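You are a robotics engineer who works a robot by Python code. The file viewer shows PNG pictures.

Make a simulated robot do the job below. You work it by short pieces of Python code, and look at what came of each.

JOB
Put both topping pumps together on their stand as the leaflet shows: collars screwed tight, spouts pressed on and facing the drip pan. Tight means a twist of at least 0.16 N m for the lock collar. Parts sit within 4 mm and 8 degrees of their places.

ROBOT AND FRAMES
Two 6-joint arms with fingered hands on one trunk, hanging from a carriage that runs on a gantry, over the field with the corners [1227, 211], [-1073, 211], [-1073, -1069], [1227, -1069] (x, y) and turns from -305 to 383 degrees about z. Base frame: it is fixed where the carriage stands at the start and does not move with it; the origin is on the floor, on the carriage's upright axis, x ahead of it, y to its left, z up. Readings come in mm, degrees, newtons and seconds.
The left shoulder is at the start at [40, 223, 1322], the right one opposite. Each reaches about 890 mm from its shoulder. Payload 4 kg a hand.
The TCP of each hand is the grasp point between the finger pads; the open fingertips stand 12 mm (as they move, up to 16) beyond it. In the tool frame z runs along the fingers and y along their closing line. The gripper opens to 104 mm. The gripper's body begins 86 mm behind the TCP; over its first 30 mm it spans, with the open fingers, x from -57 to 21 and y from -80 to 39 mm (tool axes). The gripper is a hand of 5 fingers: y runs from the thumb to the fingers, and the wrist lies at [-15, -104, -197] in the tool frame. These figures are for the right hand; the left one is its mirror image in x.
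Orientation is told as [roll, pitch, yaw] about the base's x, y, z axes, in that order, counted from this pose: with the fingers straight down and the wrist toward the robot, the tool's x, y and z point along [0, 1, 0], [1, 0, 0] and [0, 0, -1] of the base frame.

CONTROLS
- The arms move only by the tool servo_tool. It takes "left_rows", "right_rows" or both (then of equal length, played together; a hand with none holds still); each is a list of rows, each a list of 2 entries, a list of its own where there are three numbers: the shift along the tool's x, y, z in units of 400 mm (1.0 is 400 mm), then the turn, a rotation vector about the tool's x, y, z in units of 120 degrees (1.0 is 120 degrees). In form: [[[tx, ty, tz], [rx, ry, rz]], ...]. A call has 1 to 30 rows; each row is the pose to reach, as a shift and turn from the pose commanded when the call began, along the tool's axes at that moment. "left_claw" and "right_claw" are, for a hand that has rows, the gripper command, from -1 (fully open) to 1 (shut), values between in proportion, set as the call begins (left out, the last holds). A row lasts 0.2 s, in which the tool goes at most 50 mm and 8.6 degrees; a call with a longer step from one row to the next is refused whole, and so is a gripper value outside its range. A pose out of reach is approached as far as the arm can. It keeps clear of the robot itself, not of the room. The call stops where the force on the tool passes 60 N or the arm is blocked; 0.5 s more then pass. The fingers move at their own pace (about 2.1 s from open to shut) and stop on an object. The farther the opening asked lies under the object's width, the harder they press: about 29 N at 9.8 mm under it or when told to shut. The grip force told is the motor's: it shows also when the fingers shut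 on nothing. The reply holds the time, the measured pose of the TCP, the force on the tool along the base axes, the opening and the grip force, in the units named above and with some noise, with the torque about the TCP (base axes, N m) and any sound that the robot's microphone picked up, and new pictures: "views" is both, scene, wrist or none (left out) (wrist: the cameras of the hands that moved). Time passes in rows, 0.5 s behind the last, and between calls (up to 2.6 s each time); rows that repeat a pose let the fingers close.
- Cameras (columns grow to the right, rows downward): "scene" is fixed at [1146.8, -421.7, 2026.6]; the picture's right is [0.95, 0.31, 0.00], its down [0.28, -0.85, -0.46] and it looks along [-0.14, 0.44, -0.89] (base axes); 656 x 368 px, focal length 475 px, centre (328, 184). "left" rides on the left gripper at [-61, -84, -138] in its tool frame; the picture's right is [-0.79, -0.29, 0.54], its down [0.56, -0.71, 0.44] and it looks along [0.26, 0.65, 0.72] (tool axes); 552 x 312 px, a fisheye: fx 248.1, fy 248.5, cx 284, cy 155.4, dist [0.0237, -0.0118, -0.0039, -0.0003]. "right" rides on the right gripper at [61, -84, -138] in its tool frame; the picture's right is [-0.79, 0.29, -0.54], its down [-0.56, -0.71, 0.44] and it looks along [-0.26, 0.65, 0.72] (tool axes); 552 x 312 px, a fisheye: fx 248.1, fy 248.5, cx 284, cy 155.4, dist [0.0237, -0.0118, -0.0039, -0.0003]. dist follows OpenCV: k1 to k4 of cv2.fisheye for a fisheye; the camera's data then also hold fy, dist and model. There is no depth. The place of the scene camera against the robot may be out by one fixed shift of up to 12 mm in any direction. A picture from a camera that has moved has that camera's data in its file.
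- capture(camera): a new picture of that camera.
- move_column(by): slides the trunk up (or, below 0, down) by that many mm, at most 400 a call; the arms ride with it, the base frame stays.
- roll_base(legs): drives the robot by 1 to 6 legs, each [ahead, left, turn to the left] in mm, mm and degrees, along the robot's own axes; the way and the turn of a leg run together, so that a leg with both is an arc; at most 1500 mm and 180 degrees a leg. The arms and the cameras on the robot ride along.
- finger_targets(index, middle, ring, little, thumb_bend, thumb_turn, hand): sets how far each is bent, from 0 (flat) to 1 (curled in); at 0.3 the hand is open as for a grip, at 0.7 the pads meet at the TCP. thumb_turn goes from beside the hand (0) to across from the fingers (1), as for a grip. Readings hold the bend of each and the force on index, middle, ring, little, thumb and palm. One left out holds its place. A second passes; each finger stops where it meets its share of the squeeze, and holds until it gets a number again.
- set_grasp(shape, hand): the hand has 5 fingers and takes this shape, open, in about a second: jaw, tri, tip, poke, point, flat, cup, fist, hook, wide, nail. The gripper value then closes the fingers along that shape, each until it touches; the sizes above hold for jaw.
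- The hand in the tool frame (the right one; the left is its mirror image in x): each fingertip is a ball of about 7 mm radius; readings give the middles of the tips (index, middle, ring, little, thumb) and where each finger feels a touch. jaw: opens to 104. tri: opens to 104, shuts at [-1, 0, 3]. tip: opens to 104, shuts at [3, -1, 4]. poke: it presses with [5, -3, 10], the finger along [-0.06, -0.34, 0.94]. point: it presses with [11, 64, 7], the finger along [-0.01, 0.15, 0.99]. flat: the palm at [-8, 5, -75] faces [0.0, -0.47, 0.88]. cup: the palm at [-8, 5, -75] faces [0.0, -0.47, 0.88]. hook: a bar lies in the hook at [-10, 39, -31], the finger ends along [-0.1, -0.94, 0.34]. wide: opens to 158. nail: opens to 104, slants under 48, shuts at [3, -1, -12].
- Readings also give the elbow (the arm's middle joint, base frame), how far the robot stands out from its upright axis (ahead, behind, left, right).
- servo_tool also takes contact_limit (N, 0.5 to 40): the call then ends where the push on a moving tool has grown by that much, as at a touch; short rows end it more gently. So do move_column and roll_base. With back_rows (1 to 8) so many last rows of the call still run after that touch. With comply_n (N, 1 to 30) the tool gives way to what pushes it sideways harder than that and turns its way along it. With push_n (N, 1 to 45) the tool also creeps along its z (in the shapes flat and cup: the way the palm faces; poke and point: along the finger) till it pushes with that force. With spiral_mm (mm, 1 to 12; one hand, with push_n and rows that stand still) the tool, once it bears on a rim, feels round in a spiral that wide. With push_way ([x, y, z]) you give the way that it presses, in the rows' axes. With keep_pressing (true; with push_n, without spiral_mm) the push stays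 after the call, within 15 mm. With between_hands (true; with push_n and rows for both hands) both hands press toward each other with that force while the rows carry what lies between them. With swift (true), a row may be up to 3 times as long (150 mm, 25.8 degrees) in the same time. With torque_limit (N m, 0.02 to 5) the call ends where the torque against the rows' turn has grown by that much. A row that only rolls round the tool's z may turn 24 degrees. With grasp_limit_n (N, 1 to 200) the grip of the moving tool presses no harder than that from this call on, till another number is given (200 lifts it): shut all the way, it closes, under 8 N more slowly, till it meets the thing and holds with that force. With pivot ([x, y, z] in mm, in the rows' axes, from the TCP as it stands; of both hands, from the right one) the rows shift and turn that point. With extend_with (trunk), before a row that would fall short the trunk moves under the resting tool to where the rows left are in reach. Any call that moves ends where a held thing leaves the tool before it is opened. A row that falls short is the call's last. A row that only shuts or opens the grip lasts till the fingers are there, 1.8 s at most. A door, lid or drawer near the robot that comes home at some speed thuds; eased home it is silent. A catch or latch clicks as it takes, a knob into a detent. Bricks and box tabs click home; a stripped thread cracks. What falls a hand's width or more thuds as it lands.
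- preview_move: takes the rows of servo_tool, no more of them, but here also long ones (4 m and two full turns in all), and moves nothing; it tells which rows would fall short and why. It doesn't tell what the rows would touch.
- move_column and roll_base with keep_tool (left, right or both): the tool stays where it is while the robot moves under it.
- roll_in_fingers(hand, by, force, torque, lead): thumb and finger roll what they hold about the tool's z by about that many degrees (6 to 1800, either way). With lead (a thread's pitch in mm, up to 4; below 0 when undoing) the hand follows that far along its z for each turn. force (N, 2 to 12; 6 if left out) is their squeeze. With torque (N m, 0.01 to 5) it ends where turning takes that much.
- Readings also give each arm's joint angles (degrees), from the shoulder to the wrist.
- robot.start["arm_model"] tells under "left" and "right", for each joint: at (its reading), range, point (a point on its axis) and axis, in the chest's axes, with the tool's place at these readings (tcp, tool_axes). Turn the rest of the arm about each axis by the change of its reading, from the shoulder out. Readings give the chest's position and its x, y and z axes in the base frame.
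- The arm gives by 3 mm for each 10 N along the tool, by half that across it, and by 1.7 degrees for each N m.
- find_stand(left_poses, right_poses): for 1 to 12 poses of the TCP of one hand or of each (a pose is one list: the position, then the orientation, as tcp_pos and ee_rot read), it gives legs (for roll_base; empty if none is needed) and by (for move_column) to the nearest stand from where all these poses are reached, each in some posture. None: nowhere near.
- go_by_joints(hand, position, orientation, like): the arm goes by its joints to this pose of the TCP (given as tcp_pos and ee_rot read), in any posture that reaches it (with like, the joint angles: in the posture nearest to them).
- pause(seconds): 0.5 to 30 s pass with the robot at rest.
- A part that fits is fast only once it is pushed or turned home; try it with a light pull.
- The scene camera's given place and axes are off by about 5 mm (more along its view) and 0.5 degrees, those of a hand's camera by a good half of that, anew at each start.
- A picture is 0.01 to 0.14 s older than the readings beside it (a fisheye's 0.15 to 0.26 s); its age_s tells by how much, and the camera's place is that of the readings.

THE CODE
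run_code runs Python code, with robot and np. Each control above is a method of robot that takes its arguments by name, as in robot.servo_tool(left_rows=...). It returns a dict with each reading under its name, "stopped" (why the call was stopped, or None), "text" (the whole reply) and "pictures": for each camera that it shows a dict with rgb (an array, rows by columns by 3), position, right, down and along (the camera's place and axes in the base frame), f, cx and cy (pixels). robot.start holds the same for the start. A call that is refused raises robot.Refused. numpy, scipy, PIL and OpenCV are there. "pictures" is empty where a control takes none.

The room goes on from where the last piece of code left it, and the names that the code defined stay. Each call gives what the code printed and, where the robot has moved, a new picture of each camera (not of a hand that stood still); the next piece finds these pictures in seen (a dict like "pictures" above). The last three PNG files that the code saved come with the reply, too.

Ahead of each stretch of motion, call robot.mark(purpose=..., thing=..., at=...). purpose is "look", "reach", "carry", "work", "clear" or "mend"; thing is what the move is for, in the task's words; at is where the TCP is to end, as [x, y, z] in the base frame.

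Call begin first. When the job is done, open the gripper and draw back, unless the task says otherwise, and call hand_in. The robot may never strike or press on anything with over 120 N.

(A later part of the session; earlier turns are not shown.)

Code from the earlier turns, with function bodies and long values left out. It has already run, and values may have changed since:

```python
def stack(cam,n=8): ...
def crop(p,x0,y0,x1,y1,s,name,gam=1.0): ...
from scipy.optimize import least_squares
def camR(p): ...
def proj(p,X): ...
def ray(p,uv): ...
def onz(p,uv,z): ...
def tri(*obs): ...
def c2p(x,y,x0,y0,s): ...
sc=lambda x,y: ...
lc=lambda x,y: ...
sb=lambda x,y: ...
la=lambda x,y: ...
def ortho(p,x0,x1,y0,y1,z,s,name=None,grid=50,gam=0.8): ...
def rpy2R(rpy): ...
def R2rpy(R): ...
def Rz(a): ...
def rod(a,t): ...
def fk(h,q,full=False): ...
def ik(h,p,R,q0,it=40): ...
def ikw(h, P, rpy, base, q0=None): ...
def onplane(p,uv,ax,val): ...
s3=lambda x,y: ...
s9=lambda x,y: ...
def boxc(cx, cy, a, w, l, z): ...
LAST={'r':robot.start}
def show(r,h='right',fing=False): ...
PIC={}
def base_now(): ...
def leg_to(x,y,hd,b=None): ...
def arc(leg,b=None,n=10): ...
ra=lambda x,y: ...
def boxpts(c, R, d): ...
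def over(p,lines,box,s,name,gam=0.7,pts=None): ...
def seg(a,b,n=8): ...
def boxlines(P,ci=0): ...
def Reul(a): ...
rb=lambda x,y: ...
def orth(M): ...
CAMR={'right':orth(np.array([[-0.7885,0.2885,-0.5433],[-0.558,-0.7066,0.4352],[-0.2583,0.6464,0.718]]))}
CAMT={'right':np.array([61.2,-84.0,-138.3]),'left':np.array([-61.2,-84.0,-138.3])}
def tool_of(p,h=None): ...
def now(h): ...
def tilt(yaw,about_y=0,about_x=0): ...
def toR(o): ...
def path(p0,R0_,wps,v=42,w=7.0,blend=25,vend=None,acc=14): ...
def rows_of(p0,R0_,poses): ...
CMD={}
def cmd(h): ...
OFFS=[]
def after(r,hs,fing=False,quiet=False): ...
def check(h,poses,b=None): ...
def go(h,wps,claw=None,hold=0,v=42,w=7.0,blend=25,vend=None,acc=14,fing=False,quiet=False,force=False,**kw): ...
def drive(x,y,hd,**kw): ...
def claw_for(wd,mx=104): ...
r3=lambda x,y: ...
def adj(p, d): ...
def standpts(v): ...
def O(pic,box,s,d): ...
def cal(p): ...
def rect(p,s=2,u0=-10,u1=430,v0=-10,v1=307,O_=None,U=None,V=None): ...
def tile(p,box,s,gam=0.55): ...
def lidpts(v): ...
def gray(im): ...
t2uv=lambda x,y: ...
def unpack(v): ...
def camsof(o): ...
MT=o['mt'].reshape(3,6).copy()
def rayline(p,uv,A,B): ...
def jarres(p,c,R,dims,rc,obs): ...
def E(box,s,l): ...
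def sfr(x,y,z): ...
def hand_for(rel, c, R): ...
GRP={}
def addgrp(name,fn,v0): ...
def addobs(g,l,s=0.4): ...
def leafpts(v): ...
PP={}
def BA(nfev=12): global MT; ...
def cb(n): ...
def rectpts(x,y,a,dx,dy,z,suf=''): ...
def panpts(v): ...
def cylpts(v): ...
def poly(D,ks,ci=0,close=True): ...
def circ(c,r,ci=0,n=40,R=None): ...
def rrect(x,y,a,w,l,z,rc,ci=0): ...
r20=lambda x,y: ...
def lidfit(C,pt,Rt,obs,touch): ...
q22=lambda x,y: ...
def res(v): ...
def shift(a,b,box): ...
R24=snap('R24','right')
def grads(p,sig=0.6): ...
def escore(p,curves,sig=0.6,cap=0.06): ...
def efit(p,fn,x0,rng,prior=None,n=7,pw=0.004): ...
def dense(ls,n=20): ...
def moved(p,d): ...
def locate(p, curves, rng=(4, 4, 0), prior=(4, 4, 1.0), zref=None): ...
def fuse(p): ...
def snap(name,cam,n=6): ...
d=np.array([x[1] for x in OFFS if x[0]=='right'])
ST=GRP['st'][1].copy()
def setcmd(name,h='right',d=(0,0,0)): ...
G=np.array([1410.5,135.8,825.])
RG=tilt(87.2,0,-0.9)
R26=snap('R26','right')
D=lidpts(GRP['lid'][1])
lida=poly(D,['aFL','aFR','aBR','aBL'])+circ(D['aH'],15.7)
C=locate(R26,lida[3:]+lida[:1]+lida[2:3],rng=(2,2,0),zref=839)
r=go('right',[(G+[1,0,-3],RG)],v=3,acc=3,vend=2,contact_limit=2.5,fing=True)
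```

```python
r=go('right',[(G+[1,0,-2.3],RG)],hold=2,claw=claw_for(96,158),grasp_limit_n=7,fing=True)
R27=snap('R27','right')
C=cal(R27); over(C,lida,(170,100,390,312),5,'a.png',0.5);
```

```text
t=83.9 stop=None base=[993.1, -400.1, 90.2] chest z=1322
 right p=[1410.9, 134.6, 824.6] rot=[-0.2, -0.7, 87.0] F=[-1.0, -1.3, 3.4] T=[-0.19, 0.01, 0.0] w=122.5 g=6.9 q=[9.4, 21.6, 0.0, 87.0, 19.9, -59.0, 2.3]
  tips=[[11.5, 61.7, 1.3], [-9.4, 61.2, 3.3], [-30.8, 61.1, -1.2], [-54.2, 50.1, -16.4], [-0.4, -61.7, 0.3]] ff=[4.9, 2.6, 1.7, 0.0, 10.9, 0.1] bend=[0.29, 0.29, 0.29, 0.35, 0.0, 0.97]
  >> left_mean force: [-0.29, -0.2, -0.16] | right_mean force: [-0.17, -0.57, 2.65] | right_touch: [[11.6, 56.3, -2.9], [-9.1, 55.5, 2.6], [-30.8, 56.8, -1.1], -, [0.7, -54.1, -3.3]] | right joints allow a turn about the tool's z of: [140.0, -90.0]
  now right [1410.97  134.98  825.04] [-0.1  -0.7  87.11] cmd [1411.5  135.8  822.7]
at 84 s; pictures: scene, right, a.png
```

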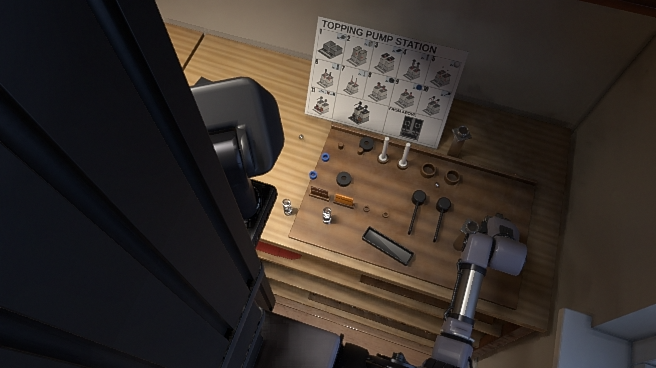

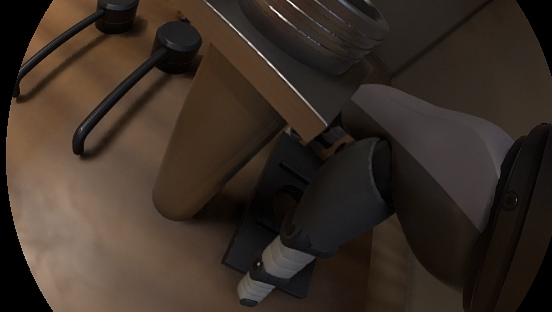

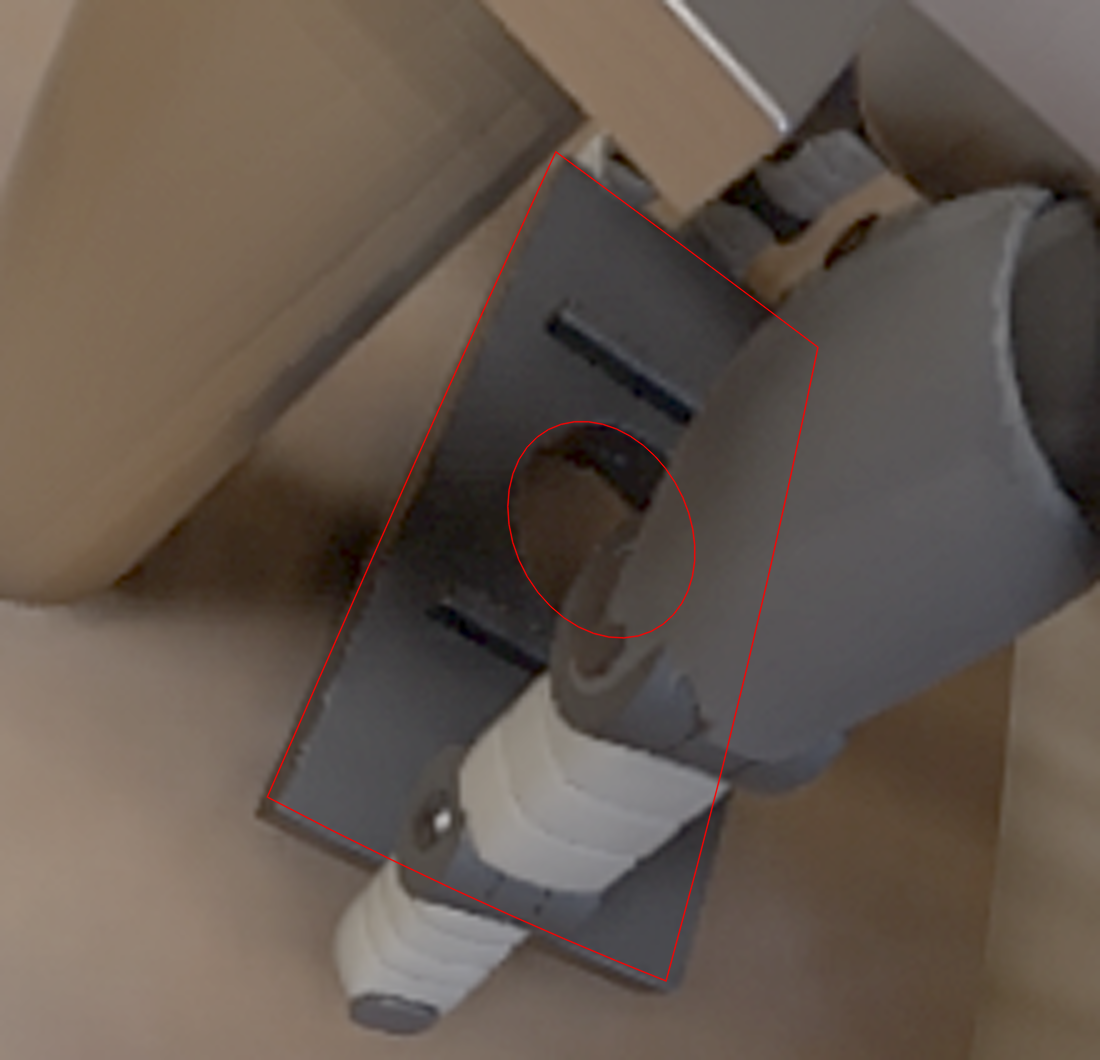

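```python
robot.mark(purpose='carry',thing='lid',at=[614,251,936])
r=go('right',[(G+[1,0,8],RG)],v=6,acc=6,vend=4,hold=2,fing=True)
R28=snap('R28','right')
crop(R28,170,100,390,312,5,'a.png',0.5)
```

```text
t=85.0 stop=None base=[993.1, -400.1, 90.2] chest z=1322
 right p=[1411.7, 136.3, 832.7] rot=[-0.1, -0.8, 87.1] F=[0.6, 0.5, -0.1] T=[-0.02, 0.02, -0.02] w=122.3 g=6.8 q=[9.2, 22.2, 0.0, 88.4, 20.3, -59.9, 2.8]
  tips=[[11.5, 61.7, 1.3], [-9.4, 61.2, 3.3], [-30.8, 61.1, -1.2], [-54.2, 50.1, -16.4], [0.2, -60.8, 0.0]] ff=[5.3, 3.0, 1.8, 0.0, 8.8, 0.2] bend=[0.28, 0.29, 0.29, 0.35, 0.0, 0.97]
  >> left_mean force: [0.35, 0.16, 0.41] | right_mean force: [0.16, -0.18, -0.84] | right_touch: [[11.6, 55.2, -2.9], [-9.6, 55.9, 3.4], [-30.4, 55.6, -1.6], -, [1.2, -53.8, -0.4]] | right joints allow a turn about the tool's z of: [140.0, -90.0]
  now right [1410.71  136.35  833.03] [-0.12 -0.87 87.07] cmd [1411.5  135.8  833. ]
at 85 s; pictures: scene, right, a.png
```

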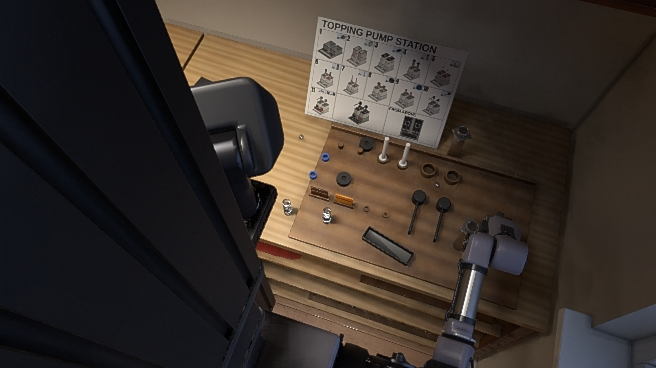

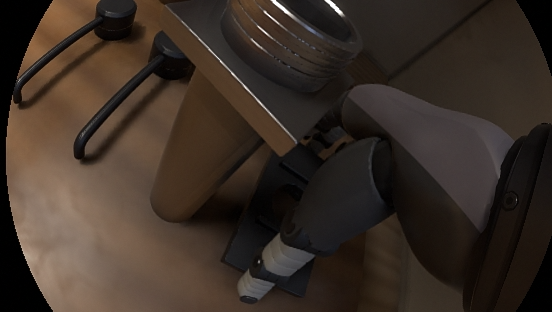

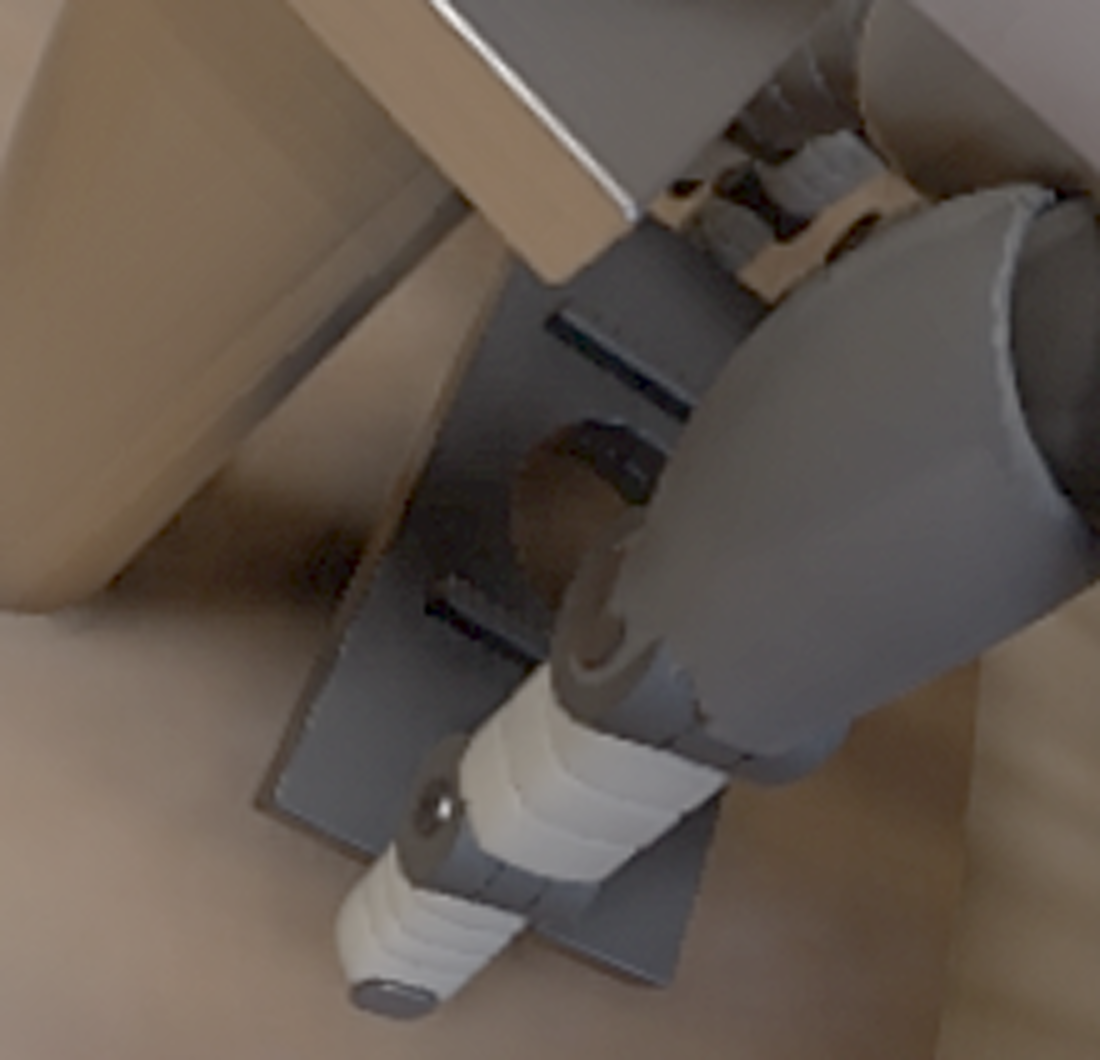

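```python
r=go('right',[(G+[3,0,130],RG),(G+[3,0,150],tilt(80.5,0,-0.9))],v=32,fing=True)
R29=snap('R29','right')
print(shift(R28,R29,(232,215,285,262)))
crop(R29,170,100,390,312,5,'a.png',0.5)
```

```text
t=86.8 stop=None base=[993.1, -400.1, 90.2] chest z=1322
 right p=[1411.7, 136.0, 976.2] rot=[0.1, -1.2, 80.5] F=[-0.2, -0.2, -0.6] T=[0.0, 0.0, -0.02] w=122.0 g=6.9 q=[14.2, 28.0, 0.0, 106.6, 20.0, -82.1, 16.5]
  tips=[[11.1, 61.5, 2.2], [-10.1, 60.9, 4.3], [-31.4, 60.2, -0.8], [-54.2, 50.1, -16.4], [0.3, -62.3, 0.3]] ff=[4.9, 2.3, 1.4, 0.0, 7.4, 0.0] bend=[0.3, 0.29, 0.29, 0.35, 0.01, 0.97]
  >> right_touch: [[11.6, 54.7, -2.0], [-10.0, 54.9, 4.8], [-31.4, 54.6, -1.5], -, [1.0, -54.4, -1.6]] | right joints allow a turn about the tool's z of: [100.0, -100.0]
  now right [1412.41  138.81  975.48] [ 0.26 -1.18 80.47] cmd [1413.5  135.8  975. ]
(array([-0.01,  2.86], dtype=float32), 0.931)
at 87 s; pictures: scene, right, a.png
```

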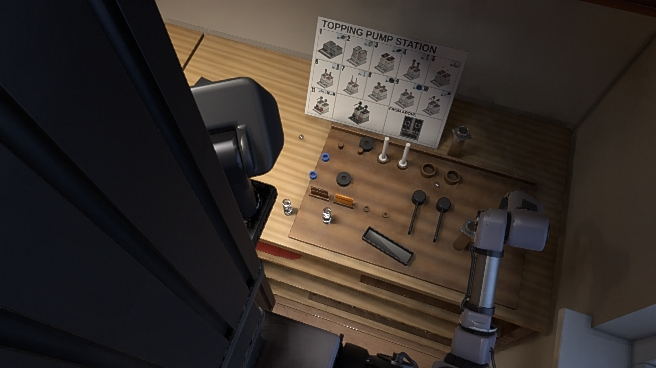

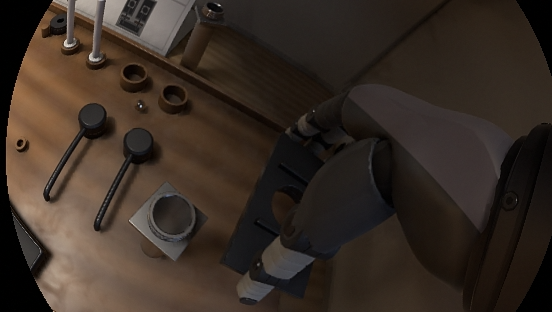

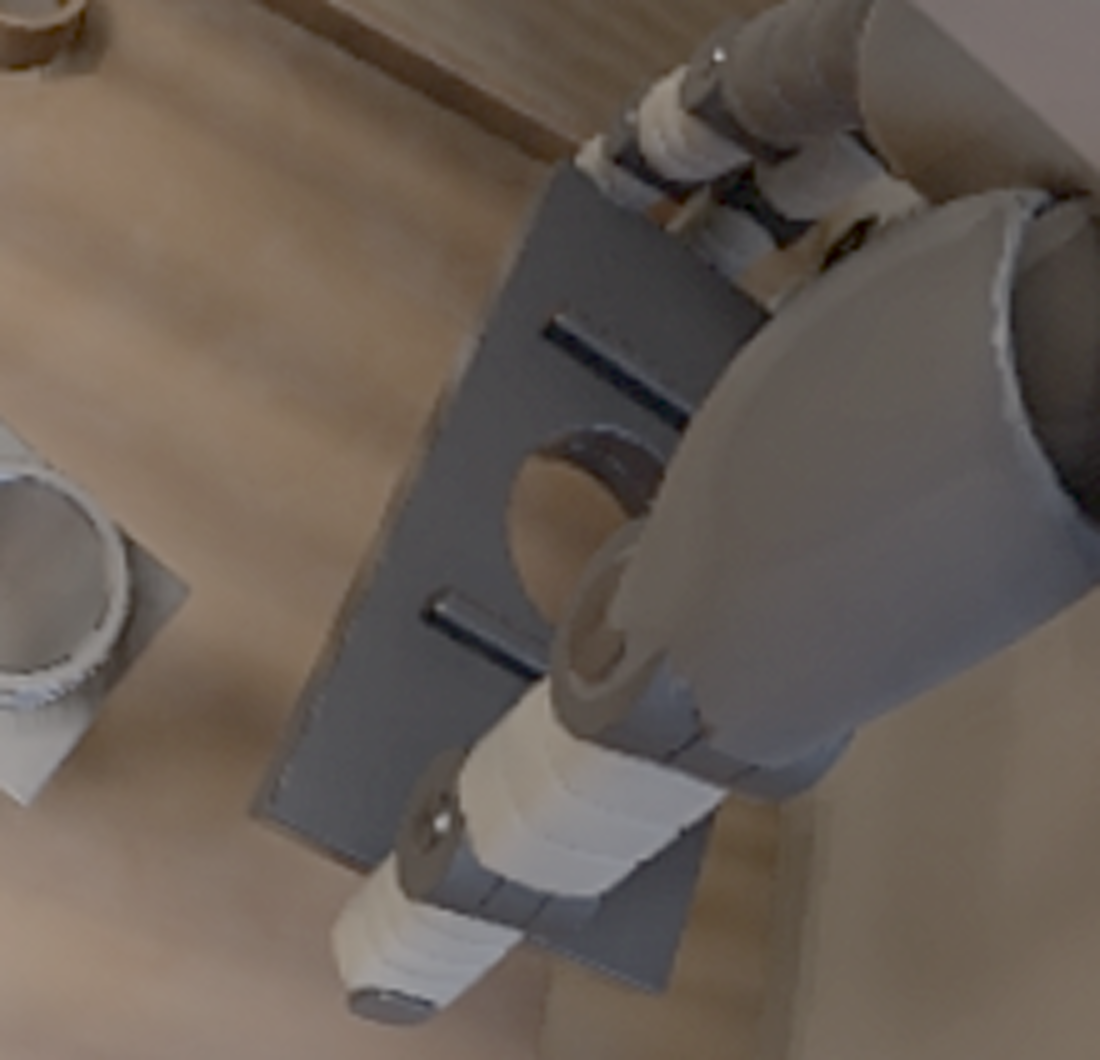

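```python
r=drive(192,-285,90.2); print(r['right_fingertips'],r['right_finger forces'])
R30=snap('R30','right'); print(tool_of(R30)[0],R2rpy(tool_of(R30)[1]))
D=standpts(ST); wl=[(seg(D[n+a],D[n+b]),1) for n in 'AB' for a,b in (('FL','FR'),('FR','BR'),('BR','BL'),('BL','FL'))]
JA=sfr(-46,0,933.4); JB=sfr(46,0,933.4)
rims=rrect(*JA[:2],ST[2],58,110,JA[2],6)+rrect(*JB[:2],ST[2],58,110,JB[2],6)
over(cal(R30),wl+rims,(100,100,340,312),5,'a.png',0.7);
```

```text
t=91.3 stop=None base=[186.6, -276.0, 89.2] chest z=1323
 right p=[618.1, 259.0, 975.5] rot=[0.1, -1.1, 79.6] F=[0.1, -0.4, -1.4] T=[0.02, 0.0, -0.01] w=120.9 g=6.4 q=[14.2, 28.0, 0.0, 106.6, 20.0, -82.1, 16.4]
  >> right_touch: [[10.6, 54.3, -1.1], [-10.0, 54.3, 5.0], [-31.3, 54.6, -1.6], -, [-0.1, -55.1, 1.9]]
[[11.1, 61.5, 2.2], [-9.8, 61.1, 3.9], [-31.4, 60.2, -0.8], [-54.2, 50.1, -16.4], [-0.3, -60.4, 0.1]] [5.2, 2.4, 1.8, 0.0, 8.1, 0.0]
[618.19 258.81 975.59] [ 0.13 -1.1  79.56]
at 91 s; pictures: scene, right, left, a.png
```

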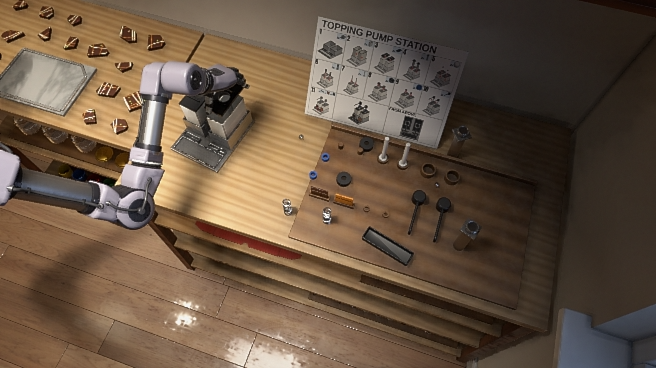

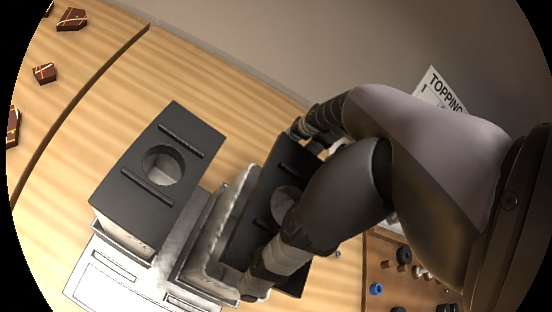

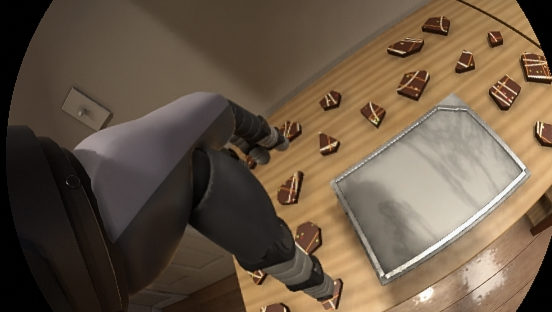

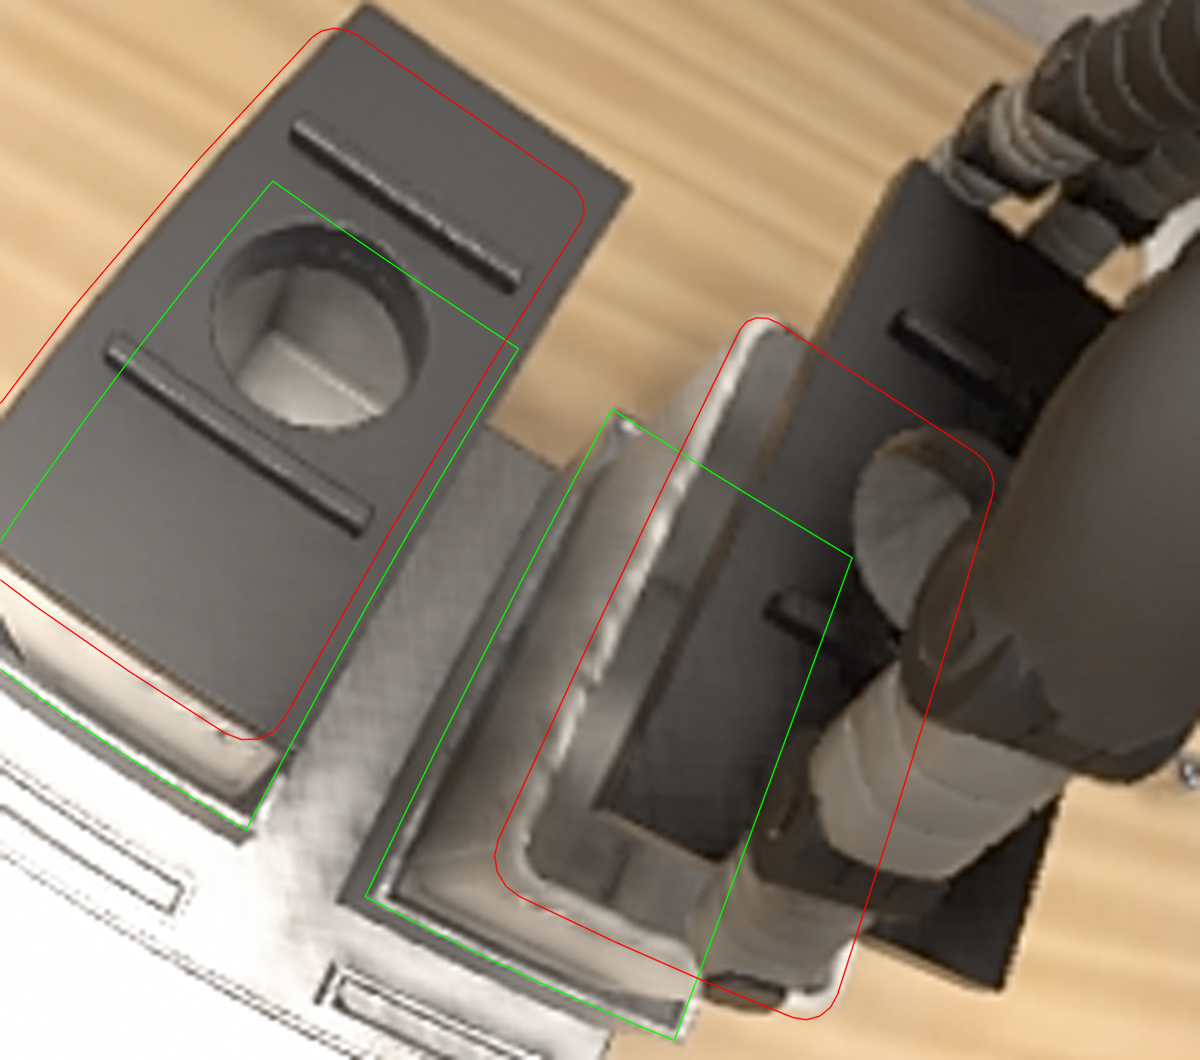

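```python
pt,Rt=tool_of(R30); C=cal(R30); r30=lambda x,y:c2p(x,y,100,100,5)
touch=np.array([[10.6,54.3,-1.1],[-31.3,54.6,-1.6],[-0.1,-55.1,1.0]])
LH=lidfit(C,pt,Rt,[('BL',r30(920,157)),('FL',r30(609,803)),('FR',r30(1001,979)),('BLBR',r30(1110,315)),('FRBR',r30(1058,810))],touch)
def res(v):
    P=rectpts(v[0],v[1],v[2],58,110,933.4)
    return [rayline(C,r30(*u),P[a],P[b]) for a,b,u in [('FL','BL',(735,358)),('FL','BL',(628,578)),('FL','BL',(520,800)),('FL','FR',(540,903)),('FL','FR',(670,965)),('BL','BR',(790,322)),('FR','BR',(853,965))]]
f=least_squares(res,[*JB[:2],ST[2]]); print(f.x,JB,f.fun)
JBm=f.x.copy()
R=Reul(LH[3:6]); P=[LH[:3]+R@[sx*28.8,sy*54.8,0] for sx,sy in((-1,-1),(1,-1),(1,1),(-1,1))]
over(C,rrect(*JBm,58,110,933.4,6)+poly(dict(enumerate(P)),range(4),2)+circ(LH[:3],15.7,2,R=R),(170,100,390,312),5,'c.png');
print(Rt.T@(LH[:3]-pt))
```

```text
[625.96 257.97 976.19   1.77   1.29 -11.12] [-1.59  0.53  1.41 -1.01 -0.12  3.66 -2.07 -1.48 -1.52 -0.69  0.8   0.32  1.21 -0.06]
[623.64 250.94 -10.47] [622.32 250.66 933.4 ] [ 0.14 -0.09  0.21 -0.27 -0.31  0.73 -0.29]
[-7.79  0.59 -0.61]
at 91 s; pictures: c.png
```

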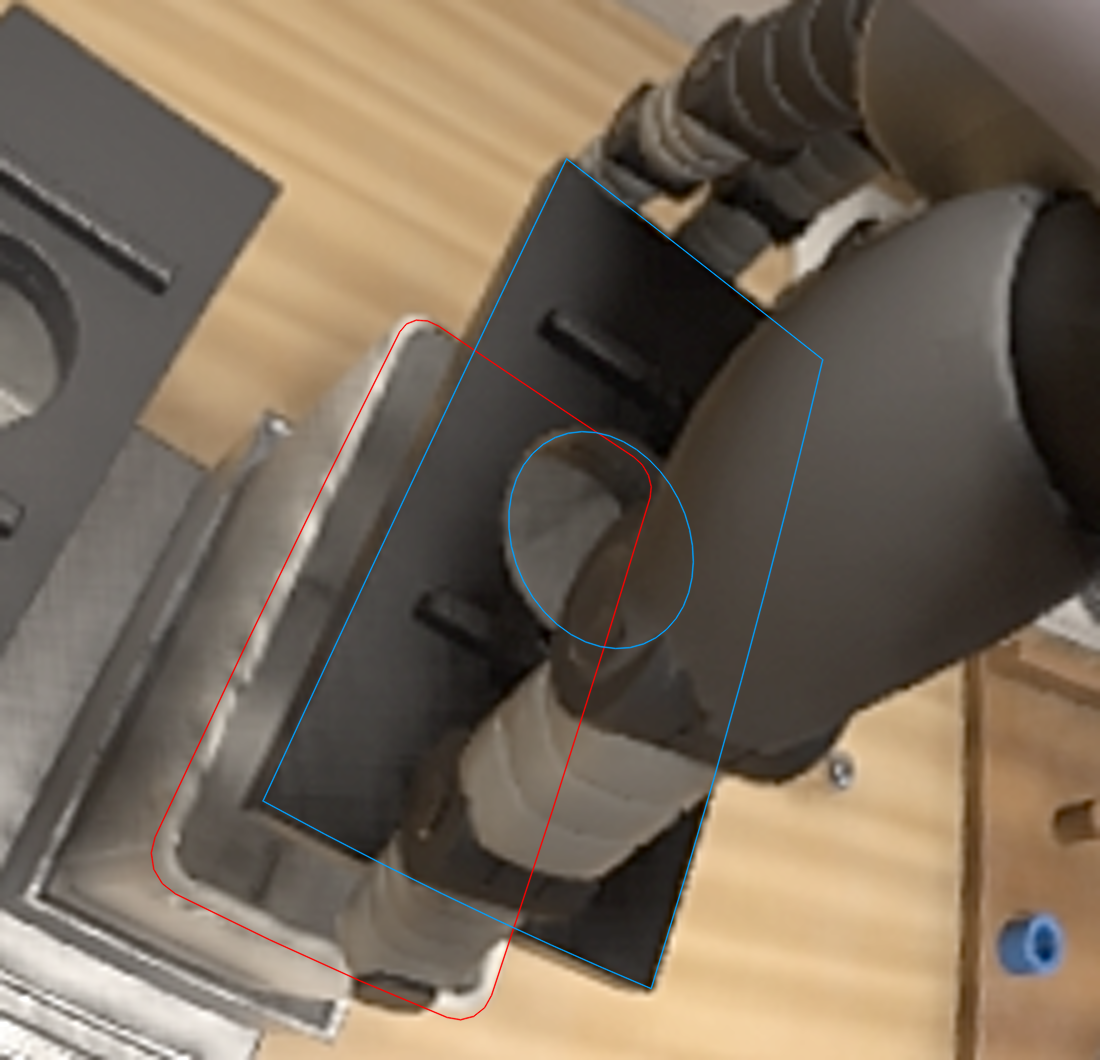

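```python
REL=(np.array([-7.4,0.6,-0.6]),Rt.T@Reul([1.3,0.6,-11.0])); CMD['right']=(pt,Rt)
P_,R_=hand_for(REL,np.array([623.4,250.9,936.6]),Rz(-10.4)); print(P_,R2rpy(R_))
robot.mark(purpose='carry',thing='lid',at=P_.tolist())
r=go('right',[(P_+[0,0,20],R_),(P_+[0,0,-4],R_)],v=5,acc=5,vend=3,blend=3,contact_limit=3,fing=True)
R31=snap('R31','right')
over(cal(R31),rrect(*JBm,58,110,933.4,6),(170,100,390,312),5,'c.png');
```

```text
[616.01 251.57 935.94] [-0.46  0.21 80.17]
t=93.4 stop=stopped in row 8 (right hand): the force on the tool changed by as much as was asked; the commanded pose now lies on the row's line, as far along as the tool got base=[186.3, -275.9, 89.2] chest z=1322
 right p=[615.2, 250.2, 949.3] rot=[-0.5, 0.2, 80.1] F=[-0.8, 0.3, 0.7] T=[-0.03, 0.02, -0.02] w=102.8 g=6.7 q=[12.2, 26.7, 0.0, 105.1, 18.8, -80.2, 14.9]
  tips=[[11.1, 61.5, 2.2], [-10.1, 60.4, 2.9], [-31.4, 60.2, -0.8], [-54.2, 50.1, -16.4], [-0.1, -60.9, 1.1]] ff=[4.2, 2.1, 1.8, 0.0, 7.9, 0.0] bend=[0.29, 0.29, 0.29, 0.35, 0.2, 0.98]
  >> right_touch: [[10.8, 55.7, -1.0], [-10.2, 55.1, 4.2], [-31.0, 55.0, 0.1], -, [0.5, -54.6, 3.5]] | right joints allow a turn about the tool's z of: [100.0, -100.0] | stopped in row 8 (right hand): the force on the tool changed by as much as was asked; the commanded pose now lies on the row's line, as far along as the tool got
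  now right [615.25 249.29 948.98] [-0.54  0.28 80.06] cmd None
at 93 s; pictures: scene, right, c.png
```

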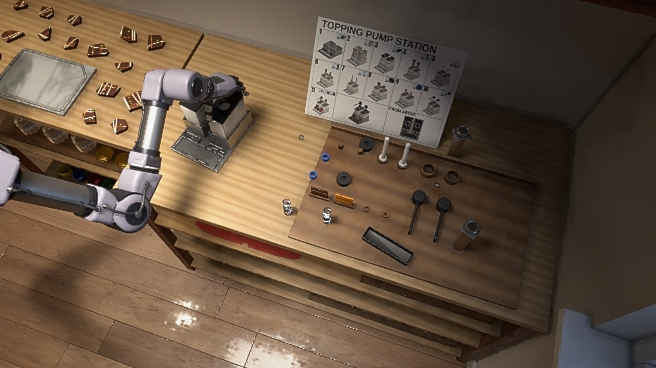

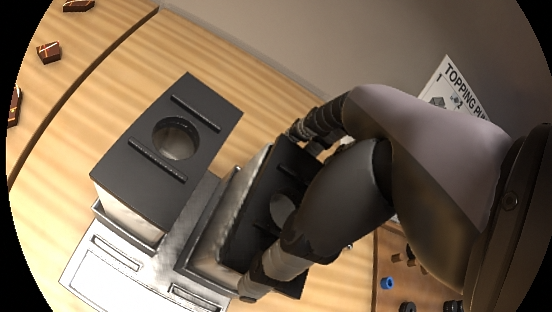

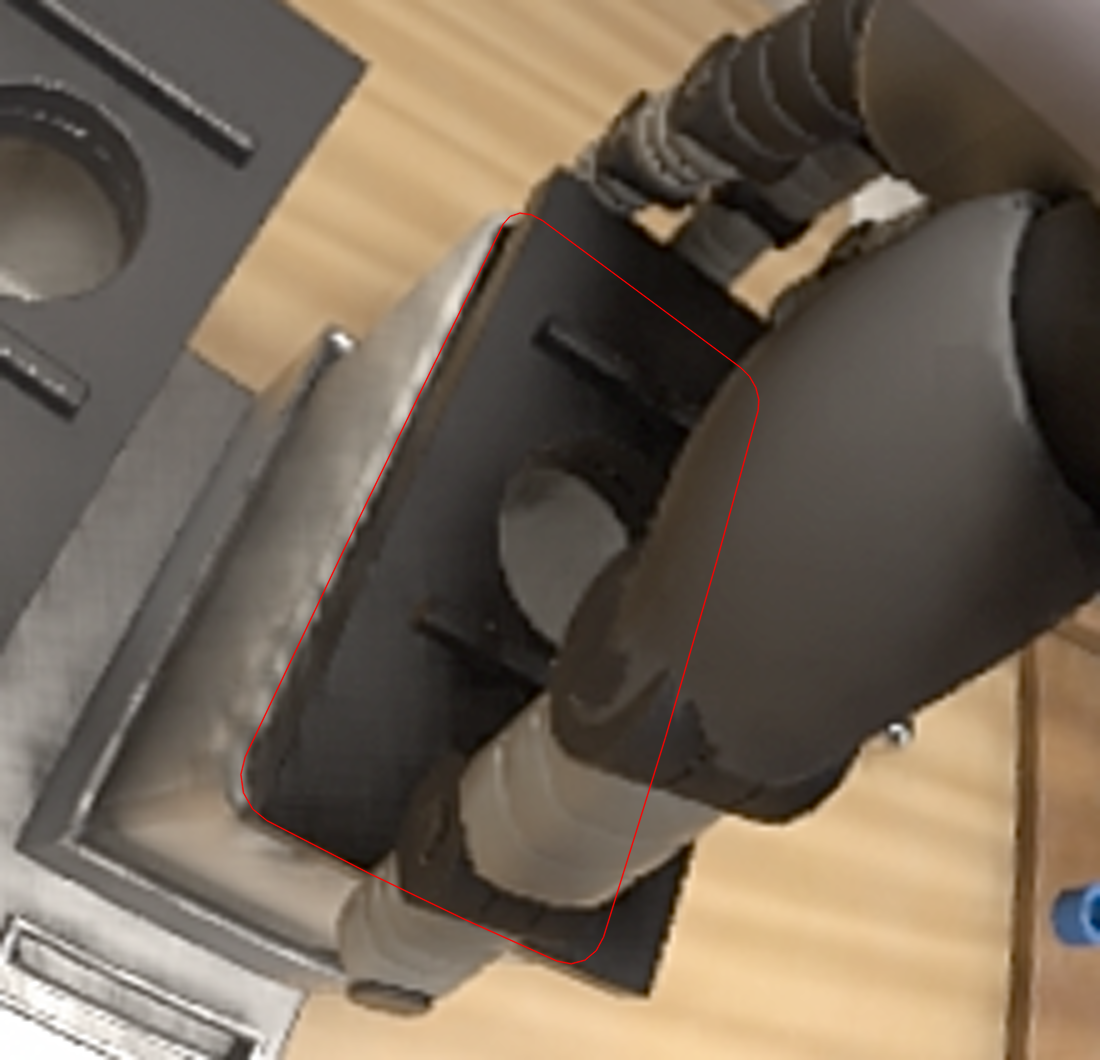

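```python
crop(R31,200,125,310,300,8,'a.png',0.5)
pt,Rt=tool_of(R31); C=cal(R31); r31=lambda x,y:c2p(x,y,170,100,5)
touch=np.array([[10.8,55.7,-1.0],[-31,55,0.1],[0.5,-54.6,2.5]])
LH=lidfit(C,pt,Rt,[('BL',r31(560,170)),('FL',r31(262,808)),('FR',r31(650,983)),('BLBR',r31(765,322)),('FRBR',r31(692,850))],touch)
print(pt,Rt.T@(LH[:3]-pt))
# lid A, seated, as a reference for rim height
for nm in ('R30','R31'):
    x,s=efit(cal(PIC[nm]),lambda x:dense(poly(rectpts(x[0],x[1],x[3],57.6,109.7,x[2]),['FL','FR','BR','BL'])+circ(x[:3],15.7)),[*JA[:2],937.5,ST[2]],[3,3,3,0]); print(nm,x,s,JA)
```

```text
[623.84 249.06 947.61   0.7   -0.62 -10.22] [-0.25 -0.93  0.24 -0.38  0.11  1.94 -0.55 -0.15 -0.19 -0.68  0.47  1.83  1.05  0.68]
[615.23 249.75 949.14] [-8.59  0.82  1.6 ]
R30 [536.06 266.28 942.64 -10.23] 0.5963573935210859 [531.68 266.41 933.4 ]
R31 [533.62 264.09 942.66 -10.21] 0.5882196469869777 [531.68 266.41 933.4 ]
at 93 s; pictures: a.png
```

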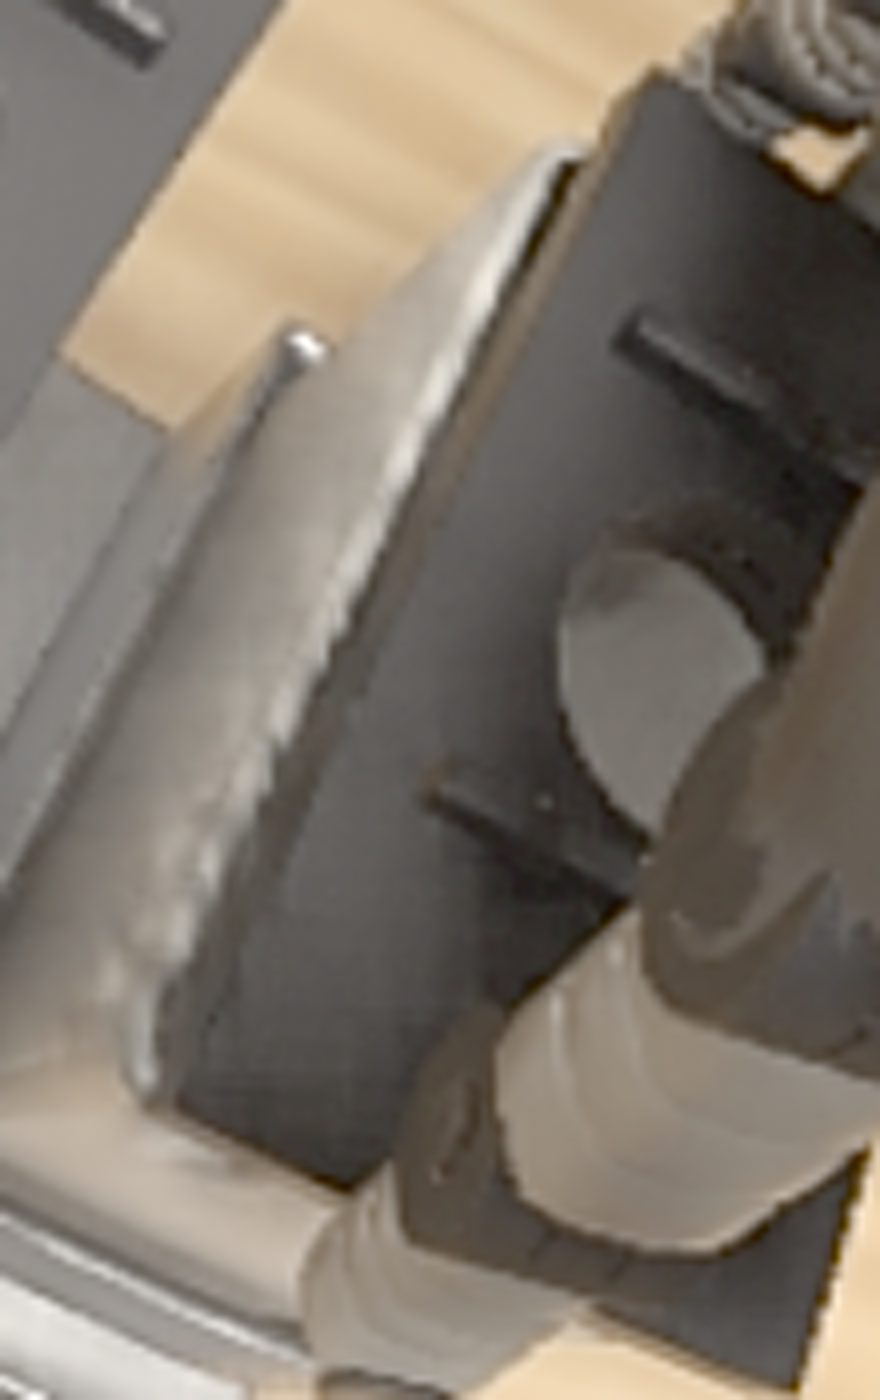

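```python
crop(R31,50,62,260,312,5,'a.png',0.7)
crop(R30,55,90,265,312,5,'b.png',0.7)
crop(R24,115,90,325,300,5,'c.png',0.7)
```

```text
at 93 s; pictures: a.png, b.png, c.png
```

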